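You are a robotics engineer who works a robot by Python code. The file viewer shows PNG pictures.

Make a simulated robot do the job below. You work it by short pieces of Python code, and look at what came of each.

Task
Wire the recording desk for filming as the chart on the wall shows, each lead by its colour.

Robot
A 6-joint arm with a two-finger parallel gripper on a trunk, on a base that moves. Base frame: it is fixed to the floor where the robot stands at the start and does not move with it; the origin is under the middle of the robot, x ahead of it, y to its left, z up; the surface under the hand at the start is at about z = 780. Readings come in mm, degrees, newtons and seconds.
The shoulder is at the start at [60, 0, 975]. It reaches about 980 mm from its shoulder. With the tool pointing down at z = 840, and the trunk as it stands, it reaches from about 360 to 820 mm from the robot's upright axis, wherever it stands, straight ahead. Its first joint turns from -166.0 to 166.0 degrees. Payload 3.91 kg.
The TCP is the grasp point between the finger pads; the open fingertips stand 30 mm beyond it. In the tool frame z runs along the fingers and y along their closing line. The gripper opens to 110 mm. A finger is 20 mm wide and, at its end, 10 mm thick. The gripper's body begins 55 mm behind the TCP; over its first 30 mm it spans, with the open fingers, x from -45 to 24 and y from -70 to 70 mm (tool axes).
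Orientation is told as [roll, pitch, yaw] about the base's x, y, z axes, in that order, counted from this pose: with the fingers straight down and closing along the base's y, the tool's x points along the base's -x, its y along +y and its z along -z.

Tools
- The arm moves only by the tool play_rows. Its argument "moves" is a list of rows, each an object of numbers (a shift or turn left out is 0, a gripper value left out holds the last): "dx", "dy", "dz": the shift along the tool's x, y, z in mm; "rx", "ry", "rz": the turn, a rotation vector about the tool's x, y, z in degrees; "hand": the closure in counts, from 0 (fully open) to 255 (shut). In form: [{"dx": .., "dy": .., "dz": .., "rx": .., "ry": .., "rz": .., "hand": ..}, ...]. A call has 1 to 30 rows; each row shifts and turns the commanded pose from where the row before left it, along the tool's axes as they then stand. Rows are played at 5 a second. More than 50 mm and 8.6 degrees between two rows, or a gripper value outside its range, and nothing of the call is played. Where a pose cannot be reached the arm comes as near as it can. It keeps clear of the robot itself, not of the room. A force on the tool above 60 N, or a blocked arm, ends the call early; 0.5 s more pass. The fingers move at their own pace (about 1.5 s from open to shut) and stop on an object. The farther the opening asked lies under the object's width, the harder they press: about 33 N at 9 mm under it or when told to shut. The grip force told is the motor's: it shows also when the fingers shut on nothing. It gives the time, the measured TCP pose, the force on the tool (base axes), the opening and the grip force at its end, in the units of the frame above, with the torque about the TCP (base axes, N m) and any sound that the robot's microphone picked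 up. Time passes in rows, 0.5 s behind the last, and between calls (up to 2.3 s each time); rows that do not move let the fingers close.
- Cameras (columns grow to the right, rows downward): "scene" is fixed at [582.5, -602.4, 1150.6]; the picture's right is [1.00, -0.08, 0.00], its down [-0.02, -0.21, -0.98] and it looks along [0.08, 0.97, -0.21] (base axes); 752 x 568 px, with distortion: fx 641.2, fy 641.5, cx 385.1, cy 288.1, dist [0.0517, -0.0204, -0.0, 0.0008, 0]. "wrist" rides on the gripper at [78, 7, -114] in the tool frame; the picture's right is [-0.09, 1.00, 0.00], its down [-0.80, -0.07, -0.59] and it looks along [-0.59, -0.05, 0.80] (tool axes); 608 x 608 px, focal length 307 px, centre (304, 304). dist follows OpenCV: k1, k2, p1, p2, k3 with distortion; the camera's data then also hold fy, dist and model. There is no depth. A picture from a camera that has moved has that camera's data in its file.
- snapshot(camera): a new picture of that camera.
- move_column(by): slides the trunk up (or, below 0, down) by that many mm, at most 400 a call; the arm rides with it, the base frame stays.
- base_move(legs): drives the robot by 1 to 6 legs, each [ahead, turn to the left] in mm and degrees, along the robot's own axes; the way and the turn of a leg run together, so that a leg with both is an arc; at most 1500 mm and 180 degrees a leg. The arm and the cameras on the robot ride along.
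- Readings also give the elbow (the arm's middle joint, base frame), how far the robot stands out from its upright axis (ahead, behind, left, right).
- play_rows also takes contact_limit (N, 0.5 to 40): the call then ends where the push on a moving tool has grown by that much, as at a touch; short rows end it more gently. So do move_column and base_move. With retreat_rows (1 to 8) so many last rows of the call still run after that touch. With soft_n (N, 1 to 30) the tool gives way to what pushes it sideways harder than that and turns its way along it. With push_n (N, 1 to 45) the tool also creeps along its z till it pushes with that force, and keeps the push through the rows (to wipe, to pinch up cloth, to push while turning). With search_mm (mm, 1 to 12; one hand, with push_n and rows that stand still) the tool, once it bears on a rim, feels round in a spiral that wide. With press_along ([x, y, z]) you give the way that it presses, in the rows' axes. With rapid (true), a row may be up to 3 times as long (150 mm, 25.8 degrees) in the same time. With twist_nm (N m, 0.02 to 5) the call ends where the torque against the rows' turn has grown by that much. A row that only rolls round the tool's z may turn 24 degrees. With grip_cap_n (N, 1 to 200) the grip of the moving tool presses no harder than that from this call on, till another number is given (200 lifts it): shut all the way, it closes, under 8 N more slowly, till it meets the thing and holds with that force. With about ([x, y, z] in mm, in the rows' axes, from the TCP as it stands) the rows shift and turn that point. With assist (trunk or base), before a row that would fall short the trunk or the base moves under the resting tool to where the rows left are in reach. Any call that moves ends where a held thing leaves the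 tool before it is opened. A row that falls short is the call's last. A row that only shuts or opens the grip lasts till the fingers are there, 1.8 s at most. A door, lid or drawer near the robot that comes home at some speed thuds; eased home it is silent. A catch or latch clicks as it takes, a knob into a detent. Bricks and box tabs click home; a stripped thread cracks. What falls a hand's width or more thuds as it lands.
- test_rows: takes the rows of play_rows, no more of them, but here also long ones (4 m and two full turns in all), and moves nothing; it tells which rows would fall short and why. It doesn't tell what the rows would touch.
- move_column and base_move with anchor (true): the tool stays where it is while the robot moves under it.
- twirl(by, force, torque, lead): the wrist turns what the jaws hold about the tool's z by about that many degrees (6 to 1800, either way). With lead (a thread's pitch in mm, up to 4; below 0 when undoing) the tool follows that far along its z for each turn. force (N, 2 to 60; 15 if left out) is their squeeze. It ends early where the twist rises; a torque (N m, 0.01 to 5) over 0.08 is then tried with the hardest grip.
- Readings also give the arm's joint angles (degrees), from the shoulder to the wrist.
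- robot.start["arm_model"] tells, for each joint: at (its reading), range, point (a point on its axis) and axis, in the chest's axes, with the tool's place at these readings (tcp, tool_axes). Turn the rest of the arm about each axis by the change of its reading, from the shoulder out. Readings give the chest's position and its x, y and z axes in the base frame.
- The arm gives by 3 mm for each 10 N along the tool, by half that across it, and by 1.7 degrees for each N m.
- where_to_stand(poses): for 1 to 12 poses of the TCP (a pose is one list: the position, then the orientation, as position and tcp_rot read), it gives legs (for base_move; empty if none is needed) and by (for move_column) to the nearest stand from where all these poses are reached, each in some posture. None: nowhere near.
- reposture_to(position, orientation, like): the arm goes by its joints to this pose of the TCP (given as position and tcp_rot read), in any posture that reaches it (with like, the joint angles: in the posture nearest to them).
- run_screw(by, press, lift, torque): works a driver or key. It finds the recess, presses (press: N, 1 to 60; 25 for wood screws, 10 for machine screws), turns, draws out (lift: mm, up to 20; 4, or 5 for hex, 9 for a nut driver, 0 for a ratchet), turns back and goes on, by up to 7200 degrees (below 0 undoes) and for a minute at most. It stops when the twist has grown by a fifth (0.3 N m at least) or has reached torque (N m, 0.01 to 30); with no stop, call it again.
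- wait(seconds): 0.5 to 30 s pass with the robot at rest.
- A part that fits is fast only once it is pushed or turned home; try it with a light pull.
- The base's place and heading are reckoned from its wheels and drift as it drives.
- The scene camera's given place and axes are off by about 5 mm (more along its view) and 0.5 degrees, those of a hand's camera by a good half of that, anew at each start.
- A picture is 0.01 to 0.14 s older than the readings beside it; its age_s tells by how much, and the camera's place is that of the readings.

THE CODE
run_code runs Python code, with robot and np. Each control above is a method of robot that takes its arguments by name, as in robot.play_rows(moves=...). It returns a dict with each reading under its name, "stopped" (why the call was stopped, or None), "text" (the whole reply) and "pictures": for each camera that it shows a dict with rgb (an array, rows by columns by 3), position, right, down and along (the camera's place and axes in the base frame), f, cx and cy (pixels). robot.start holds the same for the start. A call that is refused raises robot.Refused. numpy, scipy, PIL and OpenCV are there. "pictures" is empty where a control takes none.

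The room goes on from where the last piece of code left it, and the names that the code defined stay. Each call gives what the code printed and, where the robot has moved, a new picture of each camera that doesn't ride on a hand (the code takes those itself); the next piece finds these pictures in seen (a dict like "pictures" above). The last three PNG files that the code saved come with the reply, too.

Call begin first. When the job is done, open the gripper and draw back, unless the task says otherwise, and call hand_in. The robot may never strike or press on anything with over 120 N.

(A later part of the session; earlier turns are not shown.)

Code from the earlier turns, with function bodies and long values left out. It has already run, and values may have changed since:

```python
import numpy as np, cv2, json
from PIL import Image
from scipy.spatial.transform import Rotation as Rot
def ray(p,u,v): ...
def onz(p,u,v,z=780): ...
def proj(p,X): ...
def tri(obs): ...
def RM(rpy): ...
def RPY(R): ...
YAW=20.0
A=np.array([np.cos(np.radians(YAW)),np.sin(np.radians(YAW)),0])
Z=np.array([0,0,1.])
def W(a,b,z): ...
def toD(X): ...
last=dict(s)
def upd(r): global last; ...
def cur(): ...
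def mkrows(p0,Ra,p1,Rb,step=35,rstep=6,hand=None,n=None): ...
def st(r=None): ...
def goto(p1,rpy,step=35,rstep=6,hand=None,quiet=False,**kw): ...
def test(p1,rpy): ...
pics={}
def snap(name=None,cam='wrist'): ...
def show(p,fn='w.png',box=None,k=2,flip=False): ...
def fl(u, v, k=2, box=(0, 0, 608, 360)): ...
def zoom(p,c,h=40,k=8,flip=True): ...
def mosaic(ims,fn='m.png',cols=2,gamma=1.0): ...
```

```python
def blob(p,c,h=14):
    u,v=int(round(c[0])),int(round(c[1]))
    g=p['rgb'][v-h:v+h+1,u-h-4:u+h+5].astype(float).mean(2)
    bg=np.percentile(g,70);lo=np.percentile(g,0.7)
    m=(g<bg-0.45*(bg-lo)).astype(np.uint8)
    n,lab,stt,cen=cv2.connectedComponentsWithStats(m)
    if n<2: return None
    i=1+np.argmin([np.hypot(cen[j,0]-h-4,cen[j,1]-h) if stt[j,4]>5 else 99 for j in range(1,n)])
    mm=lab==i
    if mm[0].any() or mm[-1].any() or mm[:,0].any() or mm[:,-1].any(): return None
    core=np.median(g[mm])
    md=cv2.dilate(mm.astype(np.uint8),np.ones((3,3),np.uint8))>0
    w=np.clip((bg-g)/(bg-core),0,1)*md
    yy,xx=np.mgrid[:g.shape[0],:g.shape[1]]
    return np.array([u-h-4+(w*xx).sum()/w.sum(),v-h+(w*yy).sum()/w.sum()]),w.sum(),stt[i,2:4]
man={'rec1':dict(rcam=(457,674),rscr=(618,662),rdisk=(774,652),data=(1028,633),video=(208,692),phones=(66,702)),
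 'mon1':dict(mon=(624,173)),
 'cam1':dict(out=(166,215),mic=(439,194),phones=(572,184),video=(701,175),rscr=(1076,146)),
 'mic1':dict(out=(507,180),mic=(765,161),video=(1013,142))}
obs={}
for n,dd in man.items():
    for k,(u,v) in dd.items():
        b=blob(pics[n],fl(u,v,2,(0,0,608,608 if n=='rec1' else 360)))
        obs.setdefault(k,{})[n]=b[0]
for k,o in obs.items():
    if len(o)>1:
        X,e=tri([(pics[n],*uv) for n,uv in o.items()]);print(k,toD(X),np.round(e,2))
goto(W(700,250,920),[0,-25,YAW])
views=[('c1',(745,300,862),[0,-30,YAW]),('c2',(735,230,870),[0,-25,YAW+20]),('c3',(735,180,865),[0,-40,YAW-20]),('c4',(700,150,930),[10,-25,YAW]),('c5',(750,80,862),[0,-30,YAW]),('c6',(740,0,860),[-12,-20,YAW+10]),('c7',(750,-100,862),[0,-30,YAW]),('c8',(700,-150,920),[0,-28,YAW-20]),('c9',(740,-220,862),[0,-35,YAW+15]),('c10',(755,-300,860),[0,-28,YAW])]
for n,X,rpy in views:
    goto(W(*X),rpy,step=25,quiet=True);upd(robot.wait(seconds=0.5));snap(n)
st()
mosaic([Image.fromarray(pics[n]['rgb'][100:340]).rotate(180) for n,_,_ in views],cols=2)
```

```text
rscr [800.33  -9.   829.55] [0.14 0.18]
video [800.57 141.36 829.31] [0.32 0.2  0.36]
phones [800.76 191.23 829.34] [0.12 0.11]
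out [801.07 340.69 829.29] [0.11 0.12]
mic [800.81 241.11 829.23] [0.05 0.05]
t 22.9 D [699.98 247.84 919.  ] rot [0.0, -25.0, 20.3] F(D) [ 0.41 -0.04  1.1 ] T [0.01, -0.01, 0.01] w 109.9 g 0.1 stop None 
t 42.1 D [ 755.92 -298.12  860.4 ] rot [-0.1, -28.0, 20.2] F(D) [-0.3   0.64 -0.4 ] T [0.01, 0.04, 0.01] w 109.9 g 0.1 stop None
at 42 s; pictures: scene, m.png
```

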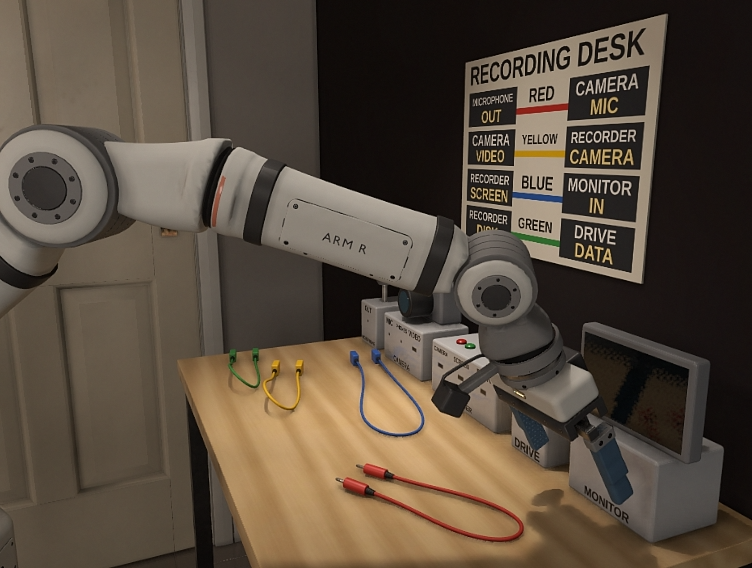

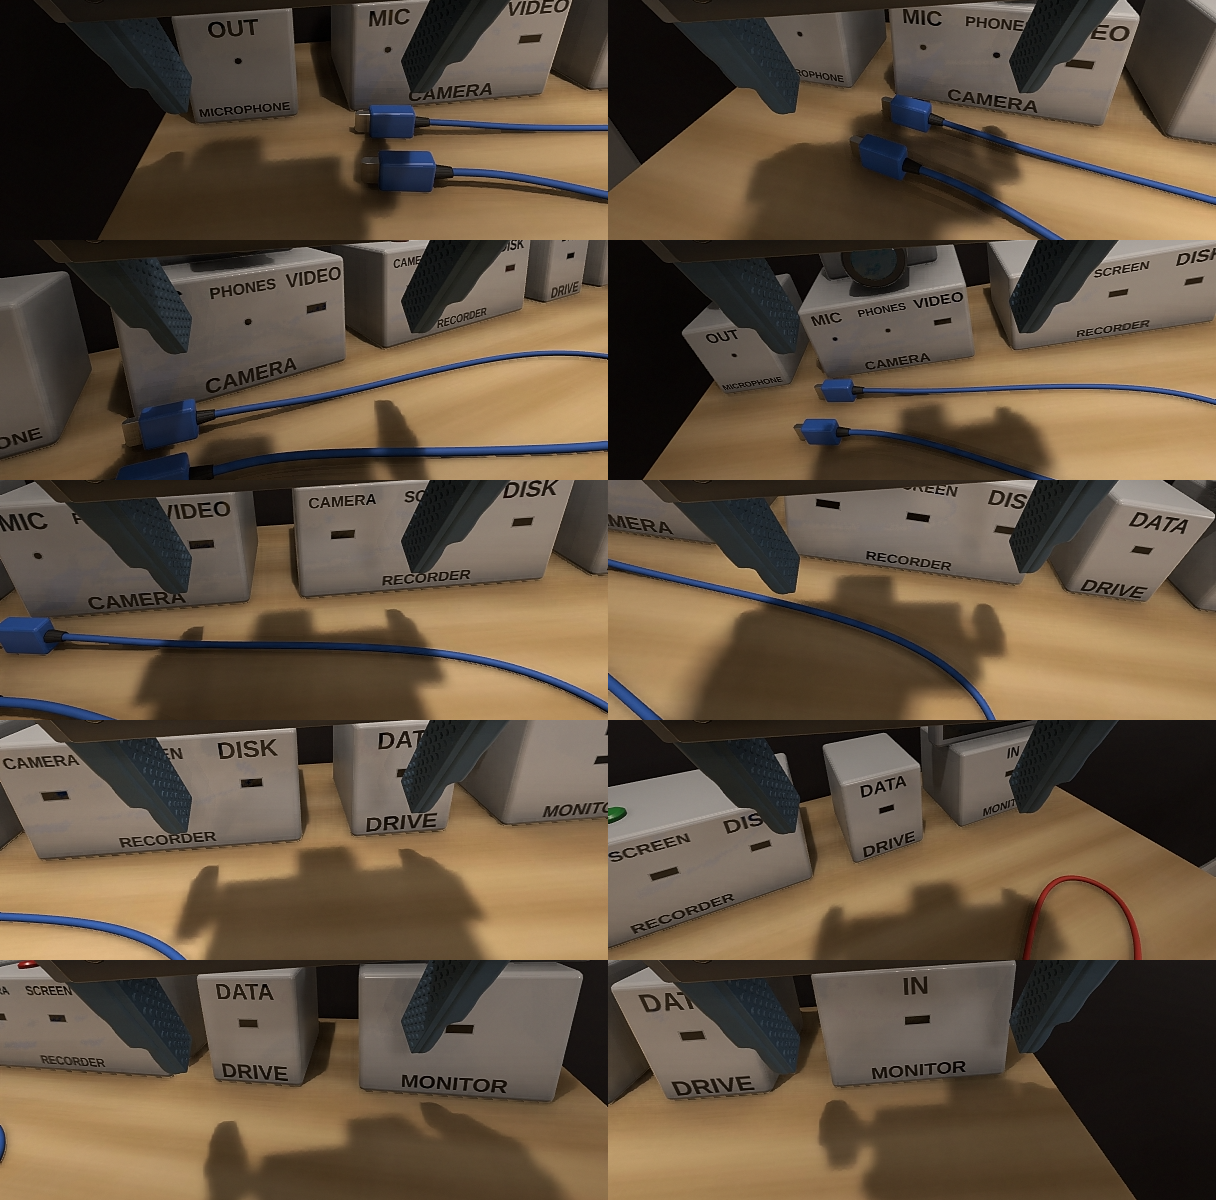

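```python
from scipy.optimize import least_squares
for n in ['rec1','mon1','c2','c6']:
    p=pics[n];C=np.stack([p['right'],p['down'],p['along']],1)
    print(n,p['R'].T@(p['position']-p['tcp']),Rot.from_matrix(p['R'].T@C).as_euler('xyz',degrees=True))
def onA(p,u,v,a=800.5):
    o,d=ray(p,u,v);return o+d*(a-o@A)/(d@A)
SX={k:onA(pics[list(o)[0]],*list(o.values())[0]) for k,o in obs.items()}
use=['rec1','drv1','mon1','cam1','mic1','top_b2']+[v[0] for v in views]
O=[]
for n in use:
    p=pics[n]
    for k,X in SX.items():
        uv=proj(p,X)[0]
        if not(22<uv[0]<586 and 20<uv[1]<325): continue
        b=blob(p,uv,10 if k not in('out','mic','phones') else 7)
        if b is None or np.linalg.norm(b[0]-uv)>3.5: continue
        O.append((n,k,b[0],b[1]))
keys=list(SX)
def fixcam(p,x):
    q=dict(p);C=np.stack([p['right'],p['down'],p['along']],1)
    q['position']=p['position']+C@x[:3];C=C@Rot.from_rotvec(np.radians(x[3:6])).as_matrix()
    q['right'],q['down'],q['along']=C.T
    q['cx']=p['cx']+x[6];q['cy']=p['cy']+x[7]
    return q
def res(x,O):
    r=[proj(fixcam(pics[n],x),x[8+3*keys.index(k):11+3*keys.index(k)])[0]-uv for n,k,uv,_ in O]
    return np.concatenate(r+[x[:3]/3*0.3,x[3:6]/0.3*0.3,(x[6:8]+0.5)*3])
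x0=np.concatenate([np.zeros(8)]+[SX[k] for k in keys])
f=least_squares(res,x0,args=(O,),loss='soft_l1',f_scale=0.4)
e=np.linalg.norm(res(f.x,O)[:2*len(O)].reshape(-1,2),axis=1)
O2=[o for o,ee in zip(O,e) if ee<1.2]
f=least_squares(res,f.x,args=(O2,),loss='soft_l1',f_scale=0.4)
e=np.linalg.norm(res(f.x,O2)[:2*len(O2)].reshape(-1,2),axis=1)
print(len(O),len(O2),e.mean(),e.max(),f.x[:8])
cov=np.linalg.inv(f.jac.T@f.jac)*0.3**2;print(np.sqrt(np.diag(cov))[:14])
CX=f.x[:8].copy()
SK={k:f.x[8+3*i:11+3*i] for i,k in enumerate(keys)}
for k in keys: print(k,toD(SK[k]),sum(o[1]==k for o in O2))
```

```text
rec1 [  77.19    6.12 -114.7 ] [-36.59  -0.04  95.03]
mon1 [  77.23    8.13 -114.49] [-36.57  -0.12  94.97]
c2 [  77.86    6.12 -112.99] [-36.47   0.04  95.09]
c6 [  78.39    6.99 -112.32] [-36.55   0.03  95.02]
43 36 0.5086010074032579 1.364192079562716 [-7.33  4.79  2.57 -0.72  0.21  0.01 -0.52 -0.51]
[1.   1.09 0.56 0.15 0.08 0.03 0.1  0.1  0.51 0.86 0.88 0.59 0.77 0.9 ]
rcam [804.14  44.28 836.44] 4
rscr [804.96 -14.58 834.88] 5
rdisk [804.5  -75.63 836.21] 3
data [ 895.5  -186.35  785.31] 1
video [806.36 134.79 835.09] 6
phones [805.53 184.48 835.53] 4
mon [ 803.06 -310.15  834.85] 3
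out [807.57 334.9  834.44] 4
mic [806.94 234.51 834.83] 6
at 42 s; pictures: none, as the robot has not moved
```

```python
from PIL import ImageDraw
ims=[]
for n in use:
    p=pics[n];im=Image.fromarray(p['rgb']).copy();d=ImageDraw.Draw(im)
    line=[]
    for k,X in SX.items():
        uv=proj(p,X)[0]
        if not(22<uv[0]<586 and 20<uv[1]<325): continue
        b=blob(p,uv,10 if k not in('out','mic','phones') else 8)
        d.ellipse([uv[0]-1,uv[1]-1,uv[0]+1,uv[1]+1],fill='red')
        if b is not None: line.append(f"{k} {np.round(b[0]-uv,1)} {b[2]}")
    print(n,' | '.join(line))
    ims.append(im.crop((0,200,608,340)).rotate(180))
mosaic(ims)
```

```text
rec1 rcam [0. 0.] [21  8] | rscr [0. 0.] [20  8] | rdisk [0. 0.] [17  8] | data [0. 0.] [18  8] | video [0. 0.] [23  8] | phones [0. 0.] [6 5]
drv1 rcam [ 1.5 -0.9] [23  8] | rscr [ 1.7 -1. ] [23  8] | data [ 2.4 -1.4] [17  8] | mon [-2.6  1.2] [21  8]
mon1 mon [-0. -0.] [20  8]
cam1 rscr [-0.1 -0.3] [21  8] | video [ 0.5 -0.2] [20  8] | phones [ 0.4 -0.2] [6 5] | out [-0.  0.] [6 5] | mic [0. 0.] [6 5]
mic1 video [ 0.2 -0.6] [20  8] | out [0.4 0.2] [6 5] | mic [ 0.2 -0.1] [6 5]
top_b2 
c1 video [ 1.8 -0.5] [23 10] | out [ 2.2 -0.2] [7 6] | mic [ 2.  -0.4] [6 6]
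c2 phones [-3.  -1.4] [7 6] | out [-3. -1.] [5 5] | mic [-3.1 -1.1] [6 5]
c3 rcam [2.5 0.1] [3 5] | rdisk [ 2.3 -2.2] [10  8] | video [ 3.4 -2.9] [19 12] | phones [ 3.6 -3.2] [7 6]
c4 rscr [ 0.1 -1. ] [19  8] | video [ 0.9 -0.6] [17  7] | phones [ 1.1 -0.5] [5 3] | out [ 1.1 -0. ] [5 3] | mic [ 0.9 -0.2] [4 4]
c5 rcam [-0.3  1. ] [24  9] | rscr [2.8 0.8] [3 7] | rdisk [-0.6  0.7] [21 10] | video [-0.4  1.2] [25  9] | mic [-1.7  1.7] [8 6]
c6 rcam [-0.4 -3.1] [24 10] | rscr [ 0.  -3.1] [24 10] | data [ 1.3 -3.1] [22  9]
c7 rscr [-4.4  6. ] [6 7] | rdisk [ 1.3 -2.9] [22 10]
c8 data [ 4.2 -3.8] [15  9]
c9 rscr [ 0.7 -3.3] [17  7] | data [ 2.7 -3.7] [19  8]
c10 mon [0.7 0.6] [25 10]
at 42 s; pictures: m.png
```

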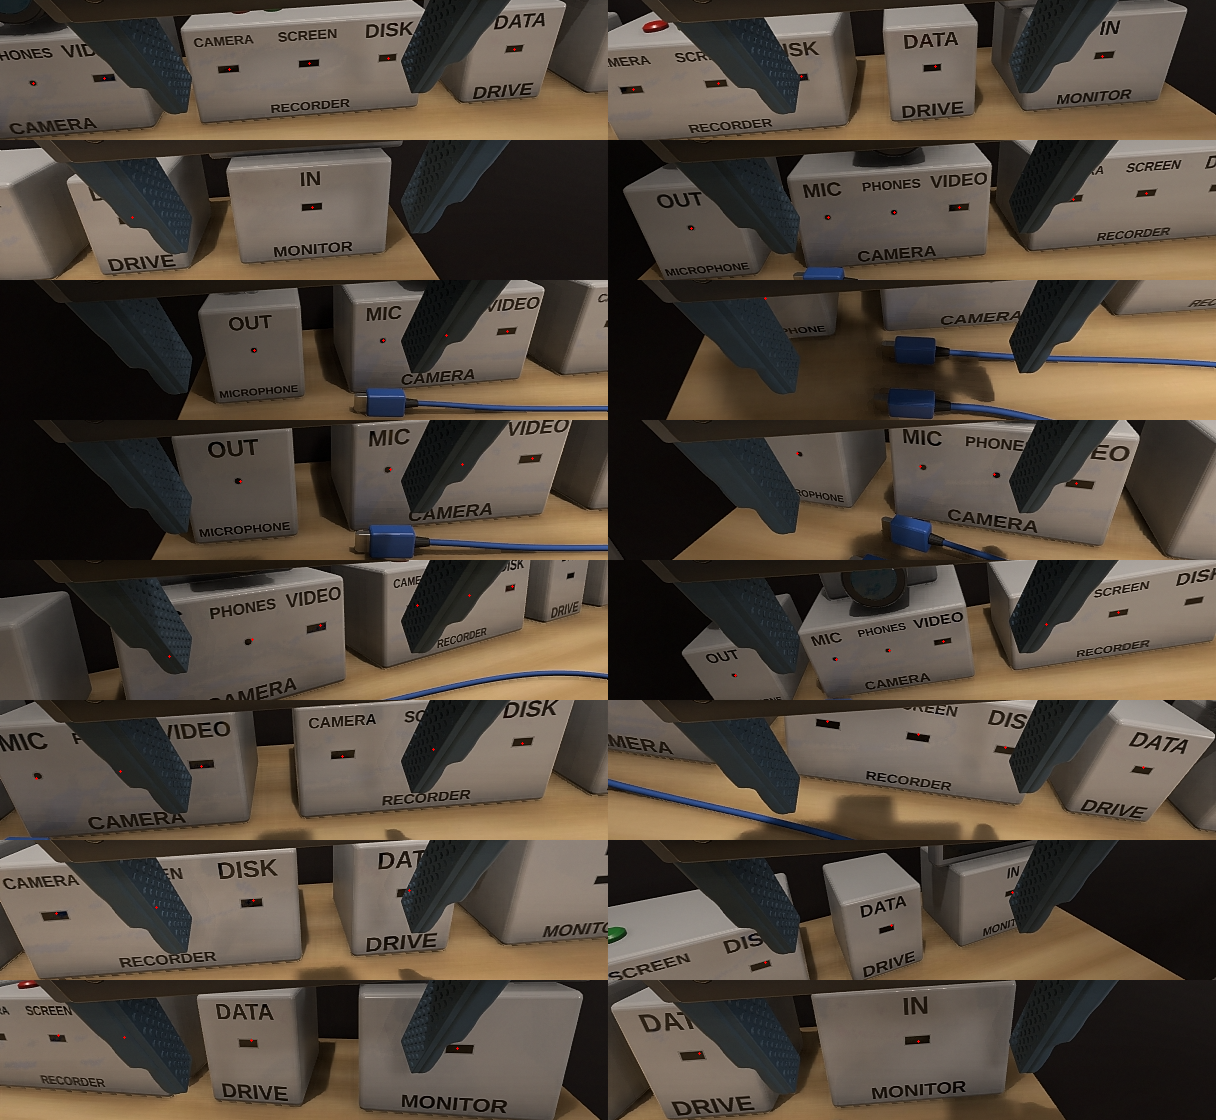

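```python
goto(W(720,-300,870),[0,-28,YAW],quiet=True)
CAMT=np.array([78,7,-114.])
for i in range(10):
    r=upd(robot.play_rows(moves=[dict(dy=0 if i<3 else 2.0),{}]))
    p=snap()
    r2=robot.wait(seconds=0.5)
    b=blob(p,proj(p,SX['mon'])[0],10)
    print(toD(r['position']),toD(r2['position']),r['tcp_rot'],toD(p['position']-p['R']@CAMT),b[0],toD(onA(p,*b[0])))
print(robot.snapshot(camera='wrist').keys())
```

```text
[ 718.51 -300.04  868.9 ] [ 718.51 -300.04  868.8 ] [-0.1, -28.0, 20.4] [ 719.47 -300.38  869.77] [304.49 293.13] [ 800.5  -304.28  827.56]
[ 718.51 -300.04  868.9 ] [ 718.51 -300.04  868.9 ] [-0.1, -28.0, 20.4] [ 719.47 -300.38  869.77] [304.51 293.17] [ 800.5  -304.29  827.56]
[ 718.51 -300.04  868.9 ] [ 718.51 -300.04  868.9 ] [-0.1, -28.0, 20.4] [ 719.47 -300.38  869.77] [304.52 293.15] [ 800.5  -304.26  827.56]
[ 719.13 -298.35  868.8 ] [ 719.19 -298.48  868.7 ] [-0.1, -28.0, 20.4] [ 719.11 -298.44  869.47] [302.74 293.71] [ 800.5  -303.62  827.14]
[ 718.8  -297.49  869.3 ] [ 719.03 -297.46  869.5 ] [-0.1, -28.0, 20.3] [ 719.73 -295.47  868.17] [299.55 294.3 ] [ 800.5  -302.56  826.86]
[ 720.  -294.2  869.9] [ 720.09 -294.23  869.9 ] [-0.1, -28.0, 20.3] [ 719.45 -293.88  868.07] [296.39 293.17] [ 800.5  -303.69  824.98]
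[ 718.24 -292.6   870.3 ] [ 718.43 -292.67  870.4 ] [-0.1, -28.0, 20.3] [ 719.55 -292.75  869.37] [294.62 293.99] [ 800.5  -303.47  827.07]
[ 719.1  -289.93  868.5 ] [ 719.07 -290.03  868.5 ] [-0.1, -28.0, 20.3] [ 719.   -289.57  869.17] [291.68 294.38] [ 800.5  -302.31  827.01]
[ 719.16 -287.72  870.4 ] [ 719.1  -287.91  870.2 ] [-0.1, -28.0, 20.4] [ 720.03 -288.02  869.47] [288.63 293.65] [ 800.5  -304.05  826.76]
[ 718.87 -286.76  869.7 ] [ 718.71 -286.92  869.6 ] [-0.1, -28.0, 20.4] [ 720.03 -286.85  868.47] [286.91 294.41] [ 800.5  -303.82  826.07]
dict_keys(['stopped', 'text', 'taken', 'pictures'])
at 53 s; pictures: scene
```

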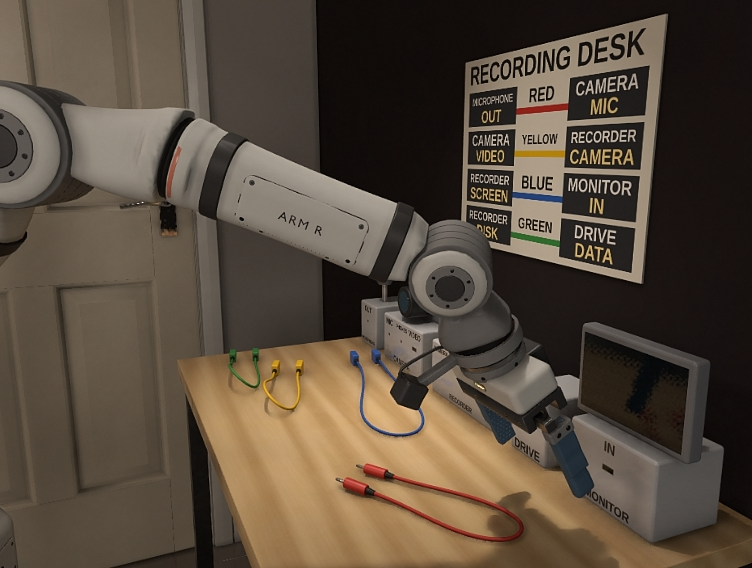

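```python
# nominal camera-in-tool, from all pictures
Cs=[];Ts=[]
for n,p in pics.items():
    C=np.stack([p['right'],p['down'],p['along']],1);Cs.append(p['R'].T@C);Ts.append(p['R'].T@(p['position']-p['tcp']))
CT=Rot.from_matrix(np.array(Cs)).mean().as_matrix();CAMT=np.mean(Ts,0);print(CAMT,np.std(Ts,0))
def toolpose(p):
    C=np.stack([p['right'],p['down'],p['along']],1);u,_,vt=np.linalg.svd(C);C=u@vt
    R=C@CT.T
    return 0.5*(p['tcp']+p['position']-R@CAMT),R
def camfrom(t,R,x,p=None):
    C=R@CT@Rot.from_rotvec(np.radians(x[3:6])).as_matrix()
    q=dict(position=t+R@(CAMT+x[:3]),right=C[:,0],down=C[:,1],along=C[:,2],f=306.6,cx=303.5,cy=303.5,tcp=t,R=R)
    if p is not None: q['rgb']=p['rgb']
    return q
SX['data']=W(800.5,-157,828)
SX['data']=onA(pics['drv1'],*blob(pics['drv1'],proj(pics['drv1'],onA(pics['rec1'],*obs['data']['rec1']))[0],10)[0])
bad={('c3','rcam'),('c5','rscr'),('c7','rscr'),('c5','video'),('c2','video'),('c6','rdisk'),('drv1','rdisk'),('c7','data'),('c9','mon'),('cam1','rcam'),('c8','mon'),('c1','phones'),('c4','rcam')}
O=[]
for n in use:
    p=pics[n]
    for k,X in SX.items():
        uv=proj(p,X)[0]
        if not(28<uv[0]<580 and 20<uv[1]<325) or (n,k) in bad: continue
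        rnd=k in('out','mic','phones')
        b=blob(p,uv,8 if rnd else 14)
        if b is None or np.linalg.norm(b[0]-uv)>7: continue
        if not rnd and b[2][0]<9: continue
        O.append((n,k,b[0],b[1]))
TP={n:toolpose(pics[n]) for n in use}
nk=len(keys)
def res(x,O):
    dd=x[6+3*nk:].reshape(-1,3);cams={n:camfrom(TP[n][0]+dd[i],TP[n][1],x) for i,n in enumerate(use)}
    r=[(proj(cams[n],x[6+3*keys.index(k):9+3*keys.index(k)])[0]-uv)/0.2 for n,k,uv,_ in O]
    return np.concatenate(r+[x[:3]/3,x[3:6]/0.3,dd.ravel()/0.45])
x0=np.concatenate([np.zeros(6)]+[SX[k] for k in keys]+[np.zeros(3*len(use))])
f=least_squares(res,x0,args=(O,),loss='soft_l1',f_scale=2)
e=0.2*np.linalg.norm(res(f.x,O)[:2*len(O)].reshape(-1,2),axis=1)
print(len(O),e.mean(),[(o[0],o[1],round(ee,1)) for o,ee in zip(O,e) if ee>0.5]);print(f.x[:6],np.sqrt(np.diag(np.linalg.inv(f.jac.T@f.jac)))[:12]);print(f.x[6+3*nk:].std())
CX=f.x[:6].copy()
SK={k:f.x[6+3*i:9+3*i] for i,k in enumerate(keys)}
for k in keys: print(k,toD(SK[k]),sum(o[1]==k for o in O))
q=camfrom(np.zeros(3),np.eye(3),CX)
p=pics['rec1'];im=Image.fromarray(p['rgb']).crop((120,190,500,340)).resize((380*4,600),Image.BICUBIC);d=ImageDraw.Draw(im)
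for sy in(-55,55):
  for X in [(10,sy,30),(-10,sy,30),(10,sy,0),(-10,sy,0)]:
    for qq,c in((q,'red'),(camfrom(np.zeros(3),np.eye(3),CX*0),'yellow')):
        u,v=(proj(qq,np.array(X,float))[0]+0.5-[120,190])*4;d.ellipse([u-3,v-3,u+3,v+3],fill=c)
im.save('w.png')
```

```text
[  77.51    6.95 -113.82] [0.72 0.67 0.77]
46 0.08944057746455655 []
[-5.55 -2.13  1.22 -0.02 -0.12  0.15] [1.02 1.09 1.31 0.12 0.06 0.04 0.83 1.18 1.5  0.84 1.07 1.47]
0.3705467792686128
rcam [805.39  49.34 831.07] 4
rscr [805.19 -10.67 831.01] 6
rdisk [804.61 -70.81 831.01] 5
data [ 803.9  -170.76  830.99] 6
video [806.44 139.45 830.85] 6
phones [806.82 189.36 830.82] 5
mon [ 802.74 -305.75  830.98] 3
out [808.7  339.74 830.5 ] 5
mic [807.62 239.43 830.66] 6
at 53 s; pictures: w.png
```

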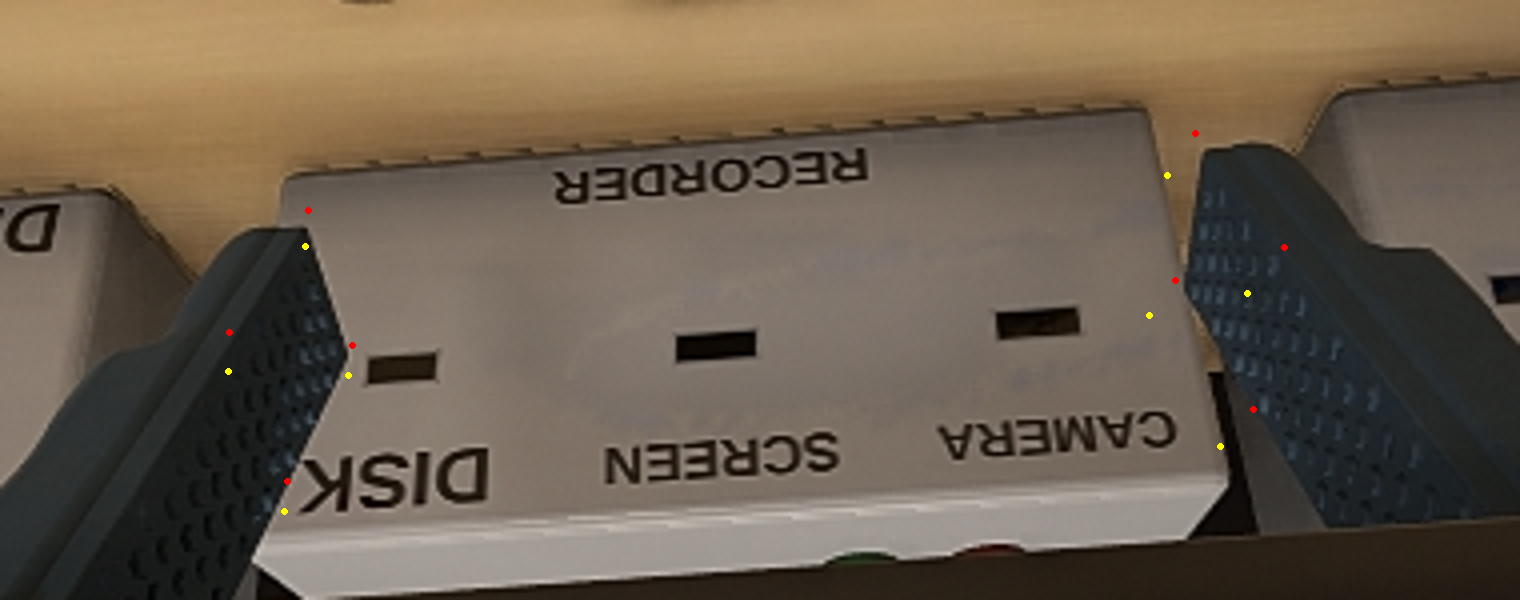

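```python
YAW=19.5
A=np.array([np.cos(np.radians(YAW)),np.sin(np.radians(YAW)),0]);B=np.array([-A[1],A[0],0]);D=np.stack([A,B,Z],1)
for k in keys: print(k,toD(SK[k]))
DD={n:f.x[6+3*nk:].reshape(-1,3)[i] for i,n in enumerate(use)}
def cal(p,n=None):
    t,R=toolpose(p)
    return camfrom(t+DD.get(n,0),R,CX,p)
Q={n:cal(p,n) for n,p in pics.items()}
def look(name=None,settle=0.5):
    if settle: upd(robot.wait(seconds=settle))
    p=snap(name);q=cal(p)
    if name: Q[name]=q
    return q
def score(rgb,col):
    x=rgb.astype(float)+1;r,g,b=x[...,0],x[...,1],x[...,2];s=r+g+b+15
    if col=='blue': return (b-r)/s+0.0
    if col=='green': return (g-r)/s-0.0-np.maximum(0,(b-0.8*g)/s)
    if col=='yellow': return (g-b)/s-0.29
    if col=='red': return (r-g)/s-0.27
from scipy.spatial import ConvexHull
def rbox(L,Wd,T,r=1.3):
    # plug frame: x toward the tip, y across the width, z across the thickness
    sph=np.array([[np.cos(a)*np.cos(b),np.sin(a)*np.cos(b),np.sin(b)] for a in np.radians([0,45,90]) for b in np.radians([0,45])]+[[0,0,1]])
    return np.concatenate([(np.array([L/2-r,Wd/2-r,T/2-r])+r*sph)*[sx,sy,sz] for sx in(1,-1) for sy in(1,-1) for sz in(1,-1)])
def hulld(uv,pts):
    eq=ConvexHull(uv).equations
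    return (pts@eq[:,:2].T+eq[:,2]).max(1)
def contour(q,col,uvm,margin=5,up=4):
    lo=np.maximum(np.floor(uvm.min(0)-margin-3).astype(int),0);hi=np.minimum(np.ceil(uvm.max(0)+margin+3).astype(int),607)
    sub=cv2.resize(q['rgb'][lo[1]:hi[1],lo[0]:hi[0]],None,fx=up,fy=up,interpolation=cv2.INTER_LINEAR)
    m=(score(sub,col)>0).astype(np.uint8)
    m=cv2.morphologyEx(m,cv2.MORPH_CLOSE,np.ones((7,7),np.uint8))
    cs,_=cv2.findContours(m,cv2.RETR_EXTERNAL,cv2.CHAIN_APPROX_NONE)
    c=max(cs,key=cv2.contourArea)[::3,0].astype(float)
    return (c+0.5)/up-0.5+lo
def fitbox(qs,col,c,R,dims=(28,20,11),freedims=False,prior=(50,50,50,30,30,30),margin=6,model=None):
    model=model or rbox
    x=np.concatenate([np.zeros(6),dims])
    def pts(x):
        Rr=R@Rot.from_rotvec(np.radians(x[3:6])).as_matrix()
        return model(*x[6:])@Rr.T+c+x[:3],Rr
    for it in range(2):
        cs=[contour(q,col,proj(q,pts(x)[0]),margin) for q in qs]
        def res(x):
            P=pts(x)[0]
            return np.concatenate([hulld(proj(q,P),cc)/0.7 for q,cc in zip(qs,cs)]+[x[:6]/np.array(prior),(x[6:]-dims)/(5 if freedims else 0.01)])
        f=least_squares(res,x,loss='cauchy' if it else 'soft_l1',f_scale=1.0,diff_step=None,x_scale=1.0);x=f.x
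    P,Rr=pts(x)
    return dict(c=c+x[:3],R=Rr,dims=x[6:],P=P,cs=cs,err=np.median(abs(f.fun))*0.7)
def overlay(q,F,i=None,h=45,k=6,extra=None):
    uv=proj(q,F['P']);c=np.round(uv.mean(0)).astype(int)
    im=Image.fromarray(q['rgb']).crop((c[0]-h,c[1]-h,c[0]+h,c[1]+h)).resize((2*h*k,2*h*k),Image.BICUBIC)
    im=Image.fromarray((255*(np.array(im)/255.)**0.75).astype(np.uint8));d=ImageDraw.Draw(im)
    T=lambda u:[tuple(a) for a in (np.atleast_2d(u)+0.5-c+h)*k]
    hv=uv[ConvexHull(uv).vertices];d.line(T(np.vstack([hv,hv[:1]])),fill='white')
    if i is not None: d.point(T(F['cs'][i]),fill='magenta')
    if extra is not None:
        for P in extra:
            u2=proj(q,P);hv=u2[ConvexHull(u2).vertices];d.line(T(np.vstack([hv,hv[:1]])),fill='cyan')
    return im.rotate(180)
def plugR(yaw,roll): return Rot.from_euler('ZX',[yaw,roll],degrees=True).as_matrix()
c0=onz(Q['mic1'],*fl(792,368),790)
ns=['mic1','cam1','c1','c2','top_b','top_b2','c4']
F=fitbox([Q[n] for n in ns],'blue',c0,plugR(104,90),freedims=True)
print(toD(F['c']),F['dims'],Rot.from_matrix(F['R']).as_euler('ZYX',degrees=True),F['err'])
mosaic([overlay(Q[n],F,i,40,5) for i,n in enumerate(ns)],cols=4)
PL={'b1':F}
```

```text
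rcam [804.93  56.36 831.07]
rscr [805.25  -3.64 831.01]
rdisk [805.2  -63.79 831.01]
data [ 805.36 -163.74  830.99]
video [805.19 146.48 830.85]
phones [805.13 196.39 830.82]
mon [ 805.38 -298.74  830.98]
out [805.71 346.79 830.5 ]
mic [805.5  246.47 830.66]
[741.04 255.82 790.83] [27.72 19.11 10.42] [100.74   0.74  91.02] 0.3902724888199458
at 53 s; pictures: m.png
```

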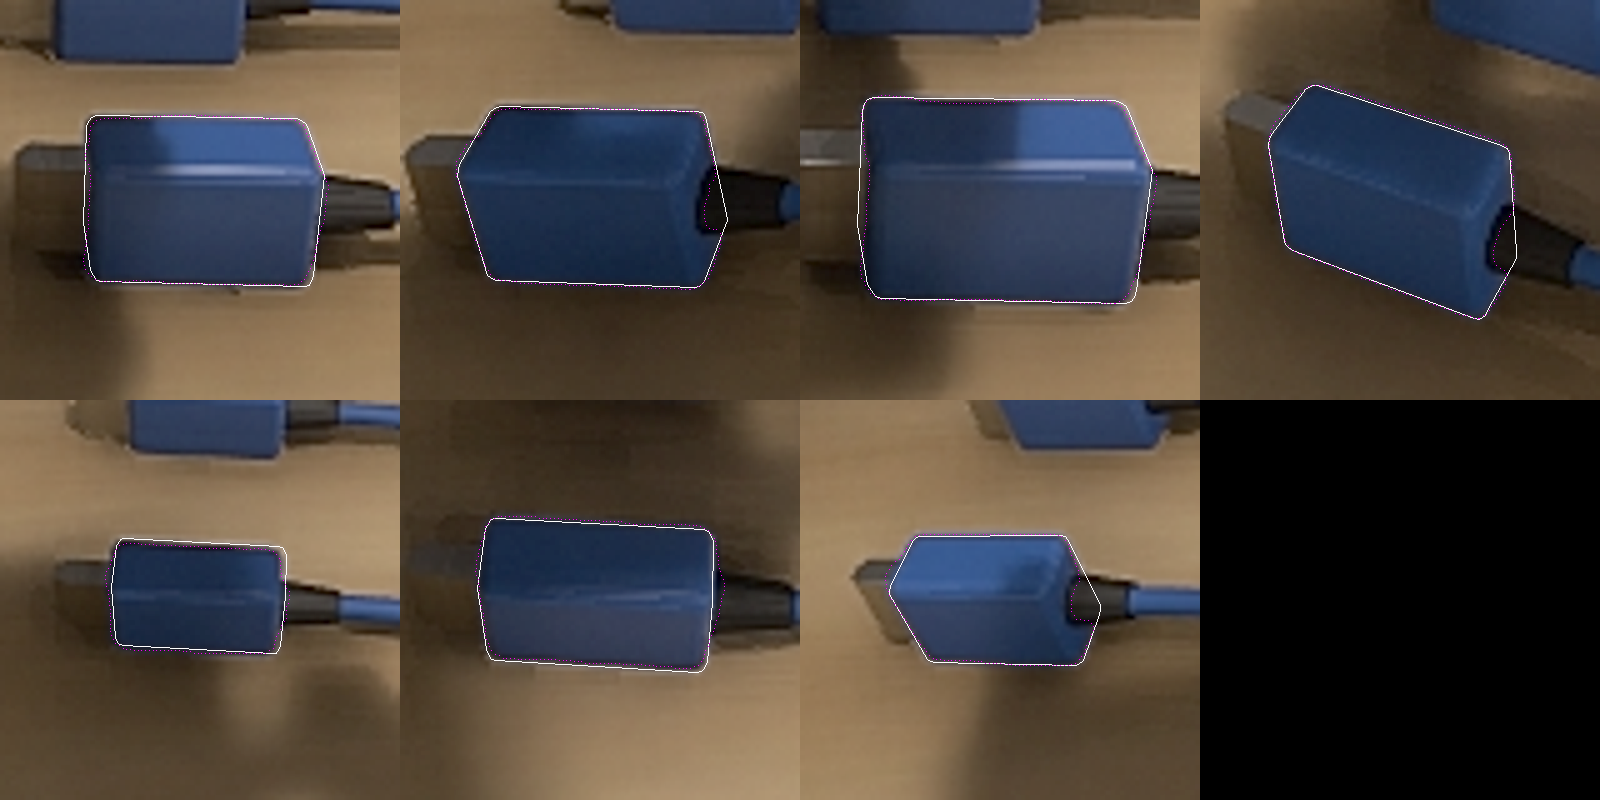

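```python
DIM=np.array([27.8,19.3,10.5])
goto(W(650,-150,930),[0,-15,YAW],quiet=True)
goto(W(620,230,900),[0,0,90],quiet=True)
goto(W(620,270,850),[0,0,90]);q=look('yg1');print(last['joint angles'])
def eul(F): return Rot.from_matrix(F['R']).as_euler('ZYX',degrees=True)
ims=[]
for n,col,uv in [('y1','yellow',(612,237)),('y2','yellow',(646,137)),('g1','green',(232,455)),('g2','green',(297,304))]:
    c0=onz(Q['top_y'],*fl(*uv),791)
    ns=['top_y','yg1']+(['top_b'] if col=='yellow' else [])
    F=fitbox([Q[m] for m in ns],col,c0,plugR(90,90),DIM);PL[n]=F
    print(n,toD(F['c']),eul(F),F['err'])
    ims+=[overlay(Q[m],F,i,45,4) for i,m in enumerate(ns[:2])]
mosaic(ims,cols=4);show(q,box=(0,0,608,360),flip=True)
```

```text
t 58.3 D [620.83 268.78 848.7 ] rot [0.2, 0.1, 90.0] F(D) [ 0.85 -0.3  -0.9 ] T [0.06, 0.02, 0.01] w 109.9 g 0.0 stop None 
[-46.6, 37.7, 0.0, 72.9, 0.1, 69.6, -43.4]
y1 [599.   261.   791.37] [87.22  0.   89.9 ] 0.8337014702749457
y2 [636.42 245.76 789.86] [87.96 -1.2  83.84] 0.9089835200041847
g1 [545.52 358.77 797.55] [ 95.99 -21.91  89.25] 0.3607236487741652
g2 [585.12 353.03 790.53] [96.57 -3.46 91.13] 0.22440034001454023
at 59 s; pictures: scene, m.png, w.png
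```

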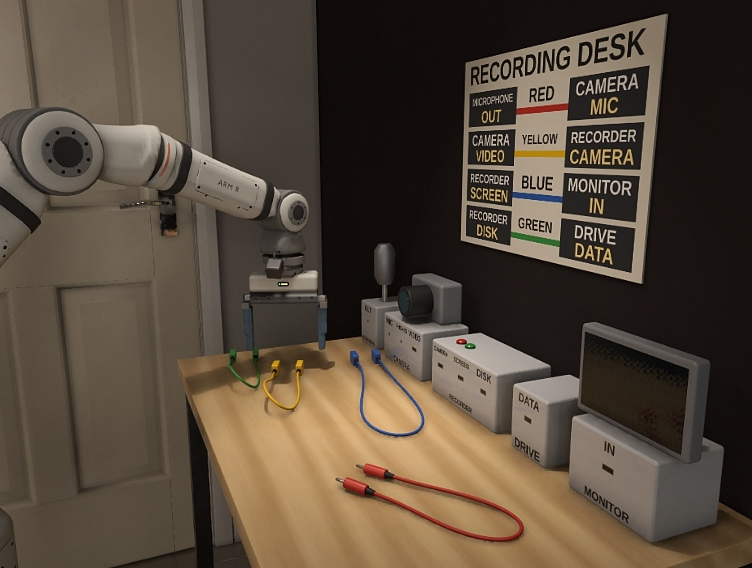

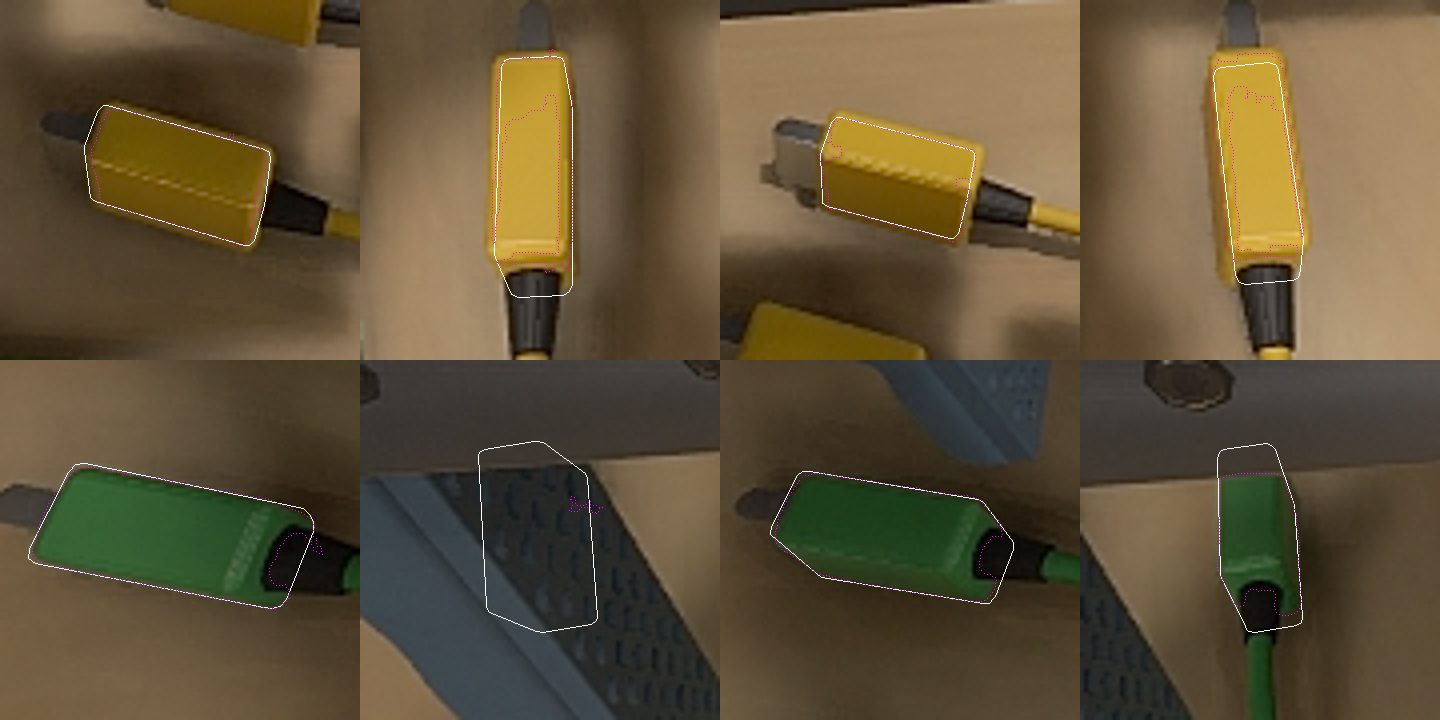

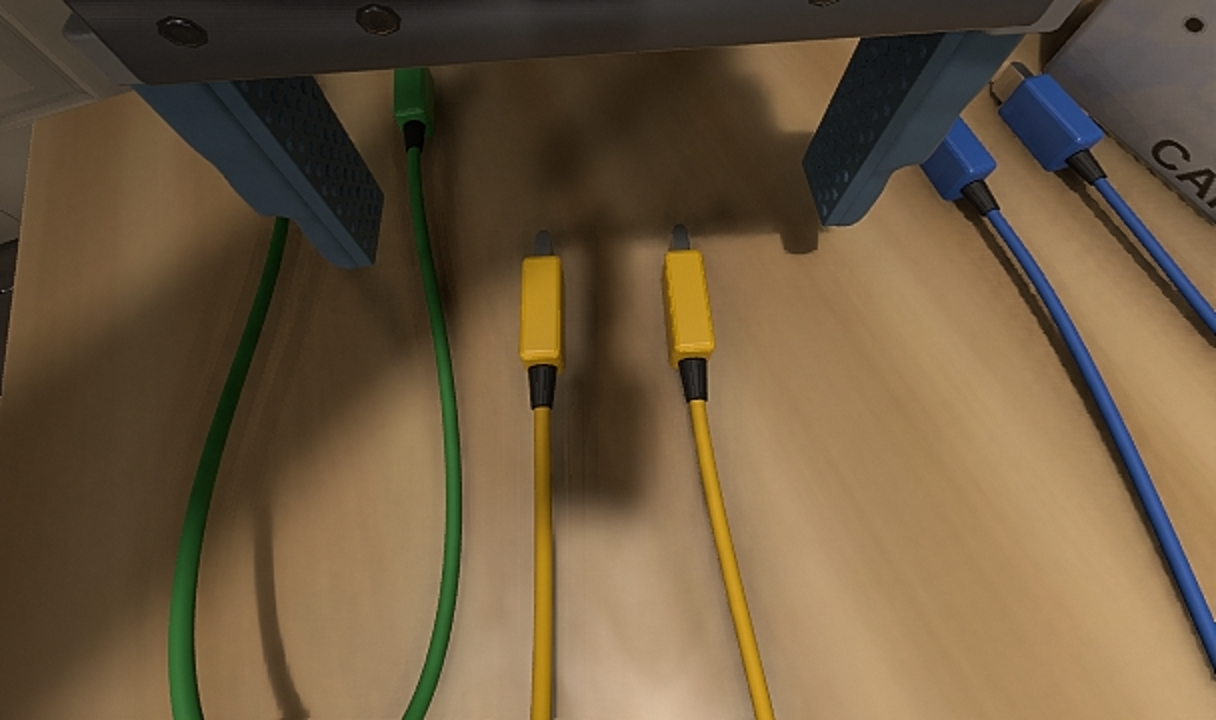

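```python
def contour(q,col,uvm,margin=5,up=4):
    lo=np.maximum(np.floor(uvm.min(0)-margin-3).astype(int),0);hi=np.minimum(np.ceil(uvm.max(0)+margin+3).astype(int),607)
    sub=cv2.resize(q['rgb'][lo[1]:hi[1],lo[0]:hi[0]],None,fx=up,fy=up,interpolation=cv2.INTER_LINEAR)
    sc=score(sub,col)
    thr={'yellow':-0.075,'blue':0,'green':0,'red':-0.03}[col]
    m=(sc>thr).astype(np.uint8)
    m=cv2.morphologyEx(m,cv2.MORPH_OPEN,np.ones((5,5),np.uint8))
    m=cv2.morphologyEx(m,cv2.MORPH_CLOSE,np.ones((7,7),np.uint8))
    cs,_=cv2.findContours(m,cv2.RETR_EXTERNAL,cv2.CHAIN_APPROX_NONE)
    c=max(cs,key=cv2.contourArea)[::3,0].astype(float)
    return (c+0.5)/up-0.5+lo
ims=[]
for n in ['y1','y2']:
    ns=['top_y','yg1','top_b']
    F=fitbox([Q[m] for m in ns],'yellow',PL[n]['c'],plugR(90,90),DIM,freedims=True);PL[n]=F
    print(n,toD(F['c']),eul(F),F['err'],F['dims'])
    ims+=[overlay(Q[m],F,i,45,4) for i,m in enumerate(ns)]
mosaic(ims,cols=3)
def grip(h,**kw):
    r=upd(robot.play_rows(moves=[dict(hand=h)],**kw));return r
def cnt(w): return float(np.clip(255*(1-w/110.),0,255))
def mv(d,n=None,step=20,hand=None,tail=0,**kw):
    # shift by d (base axes), no turn
    p0,R=cur();rows=mkrows(p0,R,p0+np.array(d,float),R,step,6,hand,n)+[{}]*tail
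    return upd(robot.play_rows(moves=rows,**kw))
grip(255);st()
goto(W(680,290,822),[0,0,90])
r=mv([0,0,-16],n=16,contact_limit=3);st()
r=upd(robot.wait(seconds=0.6));st();print(toolpose(snap())[0])
mv([0,0,25]);st()
```

```text
y1 [599.31 261.84 791.71] [88.13 -2.52 90.98] 0.48476953109801 [26.21 21.41 10.52]
y2 [636.52 246.06 790.34] [87.    0.96 86.37] 0.48991630272794856 [27.99 20.16 10.58]
t 60.5 D [621.05 268.81 849.1 ] rot [0.2, 0.0, 90.0] F(D) [-0.27 -0.75  0.  ] T [-0.02, 0.03, -0.01] w 0.1 g 24.0 stop None 
t 61.4 D [679.14 288.76 822.  ] rot [0.0, -0.2, 90.1] F(D) [-0.57  0.2   0.2 ] T [0.01, 0.02, -0.02] w 0.1 g 24.1 stop None 
t 65.0 D [680.08 289.6  810.5 ] rot [-0.1, -0.2, 90.1] F(D) [-1.05 -0.27  0.  ] T [0.0, 0.0, 0.0] w 0.1 g 23.9 stop stopped in row 16: the force on the tool changed by as much as was asked; the commanded pose now lies on the row's line, as far along as the tool got 
t 65.7 D [680.08 289.6  810.5 ] rot [-0.1, -0.2, 90.1] F(D) [-0.67 -0.08  0.7 ] T [0.0, 0.02, -0.02] w 0.1 g 24.0 stop None 
[544.52 499.7  810.58]
t 66.5 D [679.1  289.84 835.9 ] rot [-0.1, -0.2, 90.1] F(D) [-0.05  0.76  0.1 ] T [0.02, -0.01, 0.02] w 0.1 g 23.9 stop None
at 66 s; pictures: scene, m.png
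```

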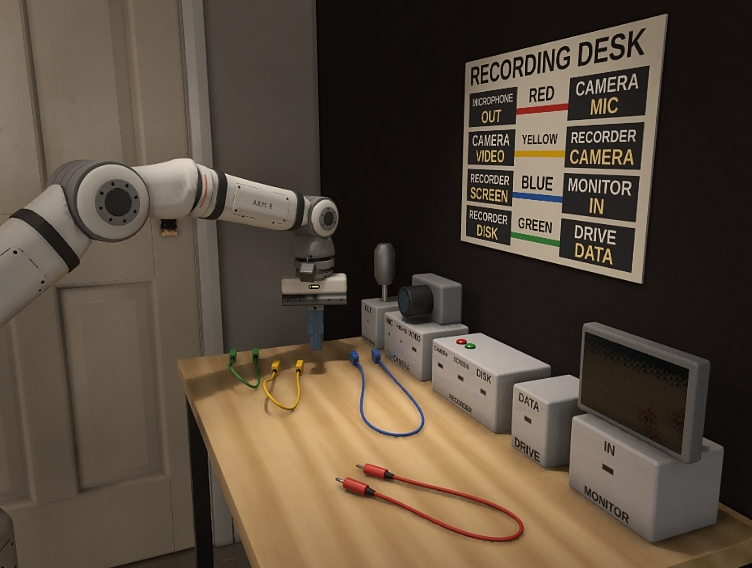

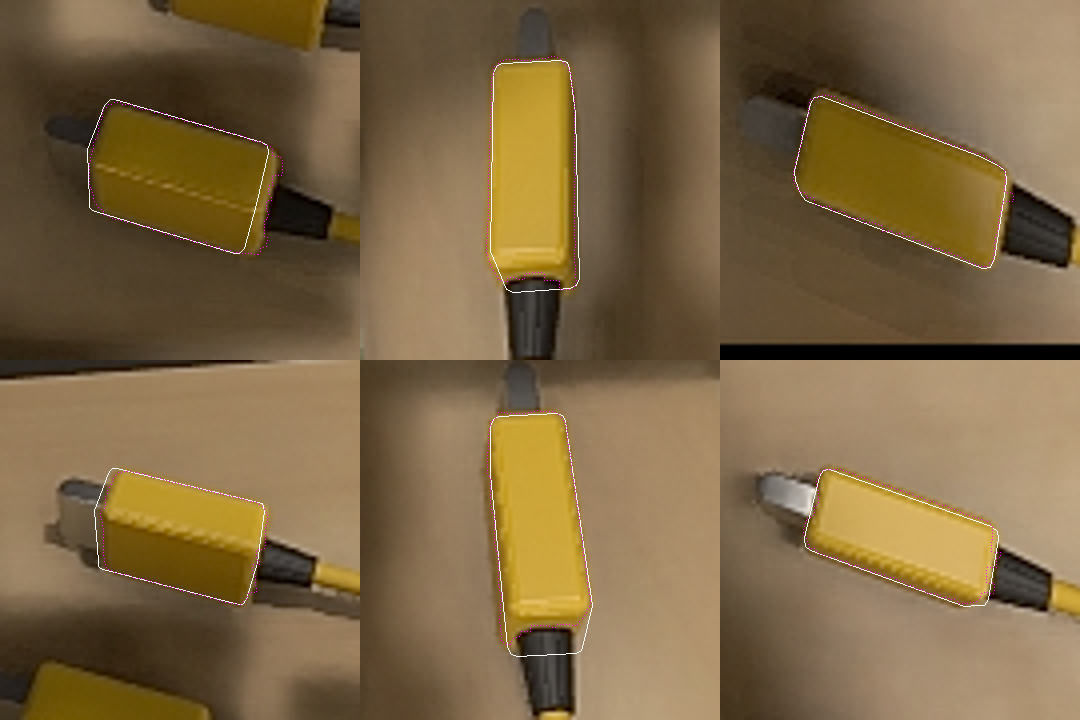

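```python
DZ=780.3
def fine(p1,rpy,tol=1.0,it=2,**kw):
    goto(p1,rpy,quiet=True,**kw)
    for i in range(it):
        p=snap();t,R=toolpose(p);Rb=RM(rpy) if np.ndim(rpy)==1 else rpy
        if np.linalg.norm(t-p1)<tol and np.degrees(Rot.from_matrix(R.T@Rb).magnitude())<0.3: break
        upd(robot.play_rows(moves=mkrows(t,R,np.array(p1,float),Rb)))
    st()
mid=(PL['y1']['c']+PL['y2']['c'])/2
fine([mid[0],mid[1],840],[0,0,87.5])
fine([mid[0],mid[1],DZ+30+16.5],[0,0,87.5])
ims=[]
def wim(q,box=(204,130,404,330),k=2): return Image.fromarray((255*(q['rgb']/255.)**0.8).astype(np.uint8)).crop(box).resize((int((box[2]-box[0])*k),int((box[3]-box[1])*k)),Image.BICUBIC).rotate(180)
ims.append(wim(look()))
for w in (12,18,24,32,42):
    grip(cnt(w));ims.append(wim(look(settle=0)))
st();mosaic(ims,cols=3)
```

```text
t 67.6 D [617.94 254.63 839.7 ] rot [0.0, -0.1, 87.3] F(D) [ 0.68 -0.77 -0.7 ] T [-0.04, -0.03, -0.01] w 0.1 g 24.1 stop None 
t 69.2 D [617.99 253.87 825.1 ] rot [0.0, -0.1, 87.3] F(D) [-0.07 -0.5  -0.5 ] T [0.02, 0.0, 0.01] w 0.1 g 24.4 stop None 
t 73.1 D [618.75 253.92 826.1 ] rot [0.1, 0.0, 87.6] F(D) [-0.34  0.23  0.2 ] T [-0.03, 0.02, -0.03] w 42.1 g 0.0 stop None
at 73 s; pictures: scene, m.png
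```

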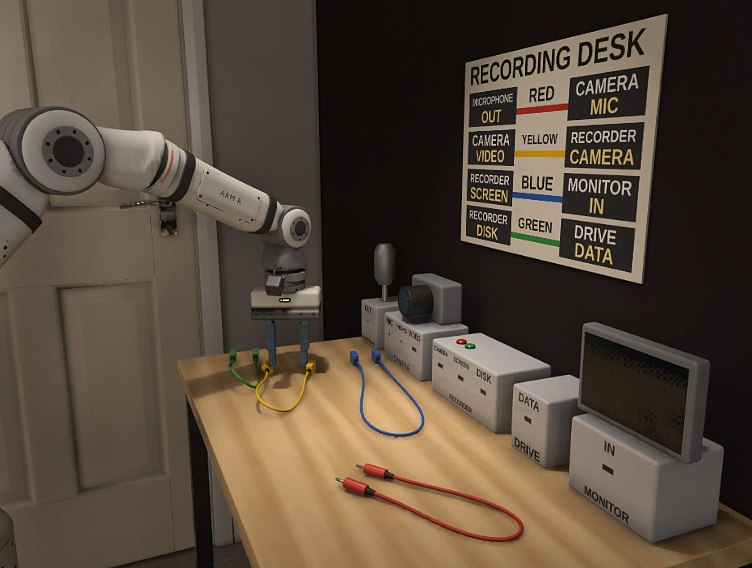

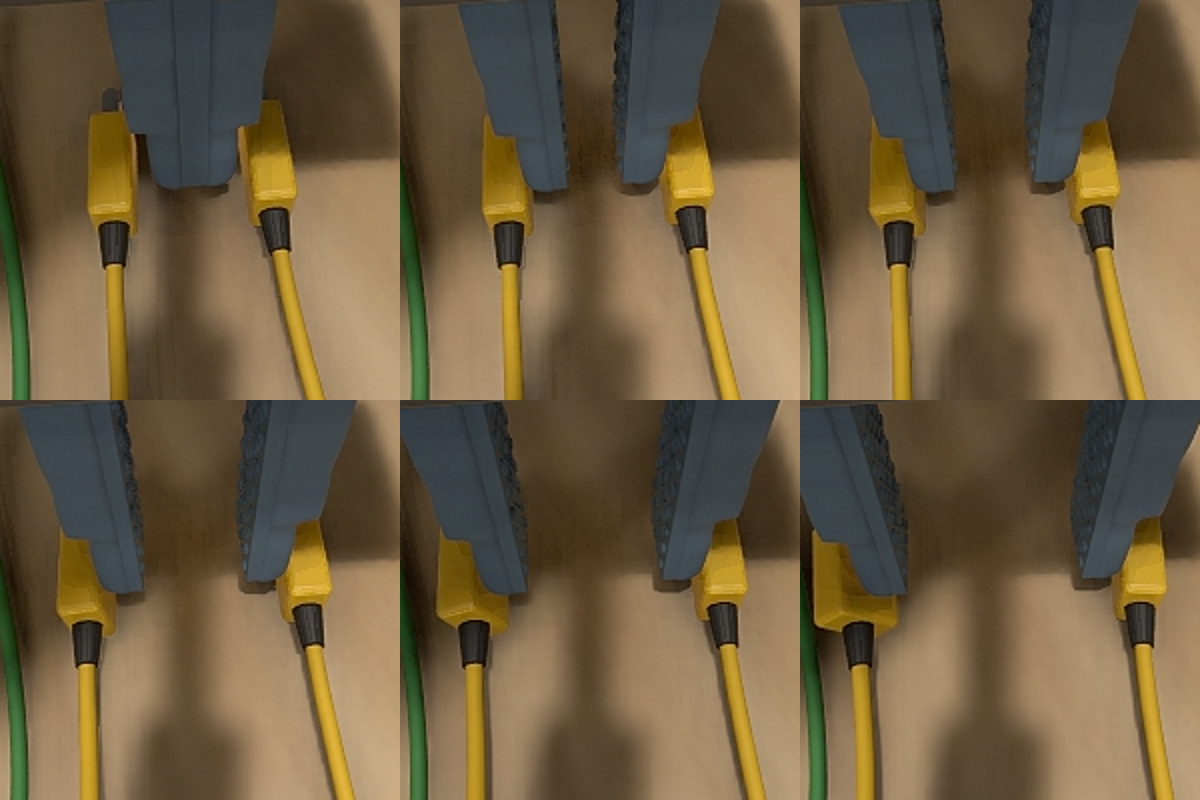

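```python
ims=[]
for w in (48,54,60,66):
    grip(cnt(w));ims.append(wim(look(settle=0),(184,130,424,330),2))
mv([0,0,8]);ims.append(wim(look(settle=0),(184,130,424,330),2))
mv([0,0,22]);q=look('y_t1');ims.append(wim(q,(184,100,424,300),2))
st();mosaic(ims,cols=3)
```

```text
t 78.2 D [617.89 253.59 855.  ] rot [0.1, 0.0, 87.6] F(D) [-0.06  0.13  0.3 ] T [0.01, 0.0, 0.0] w 66.1 g 0.0 stop None
at 78 s; pictures: scene, m.png
```

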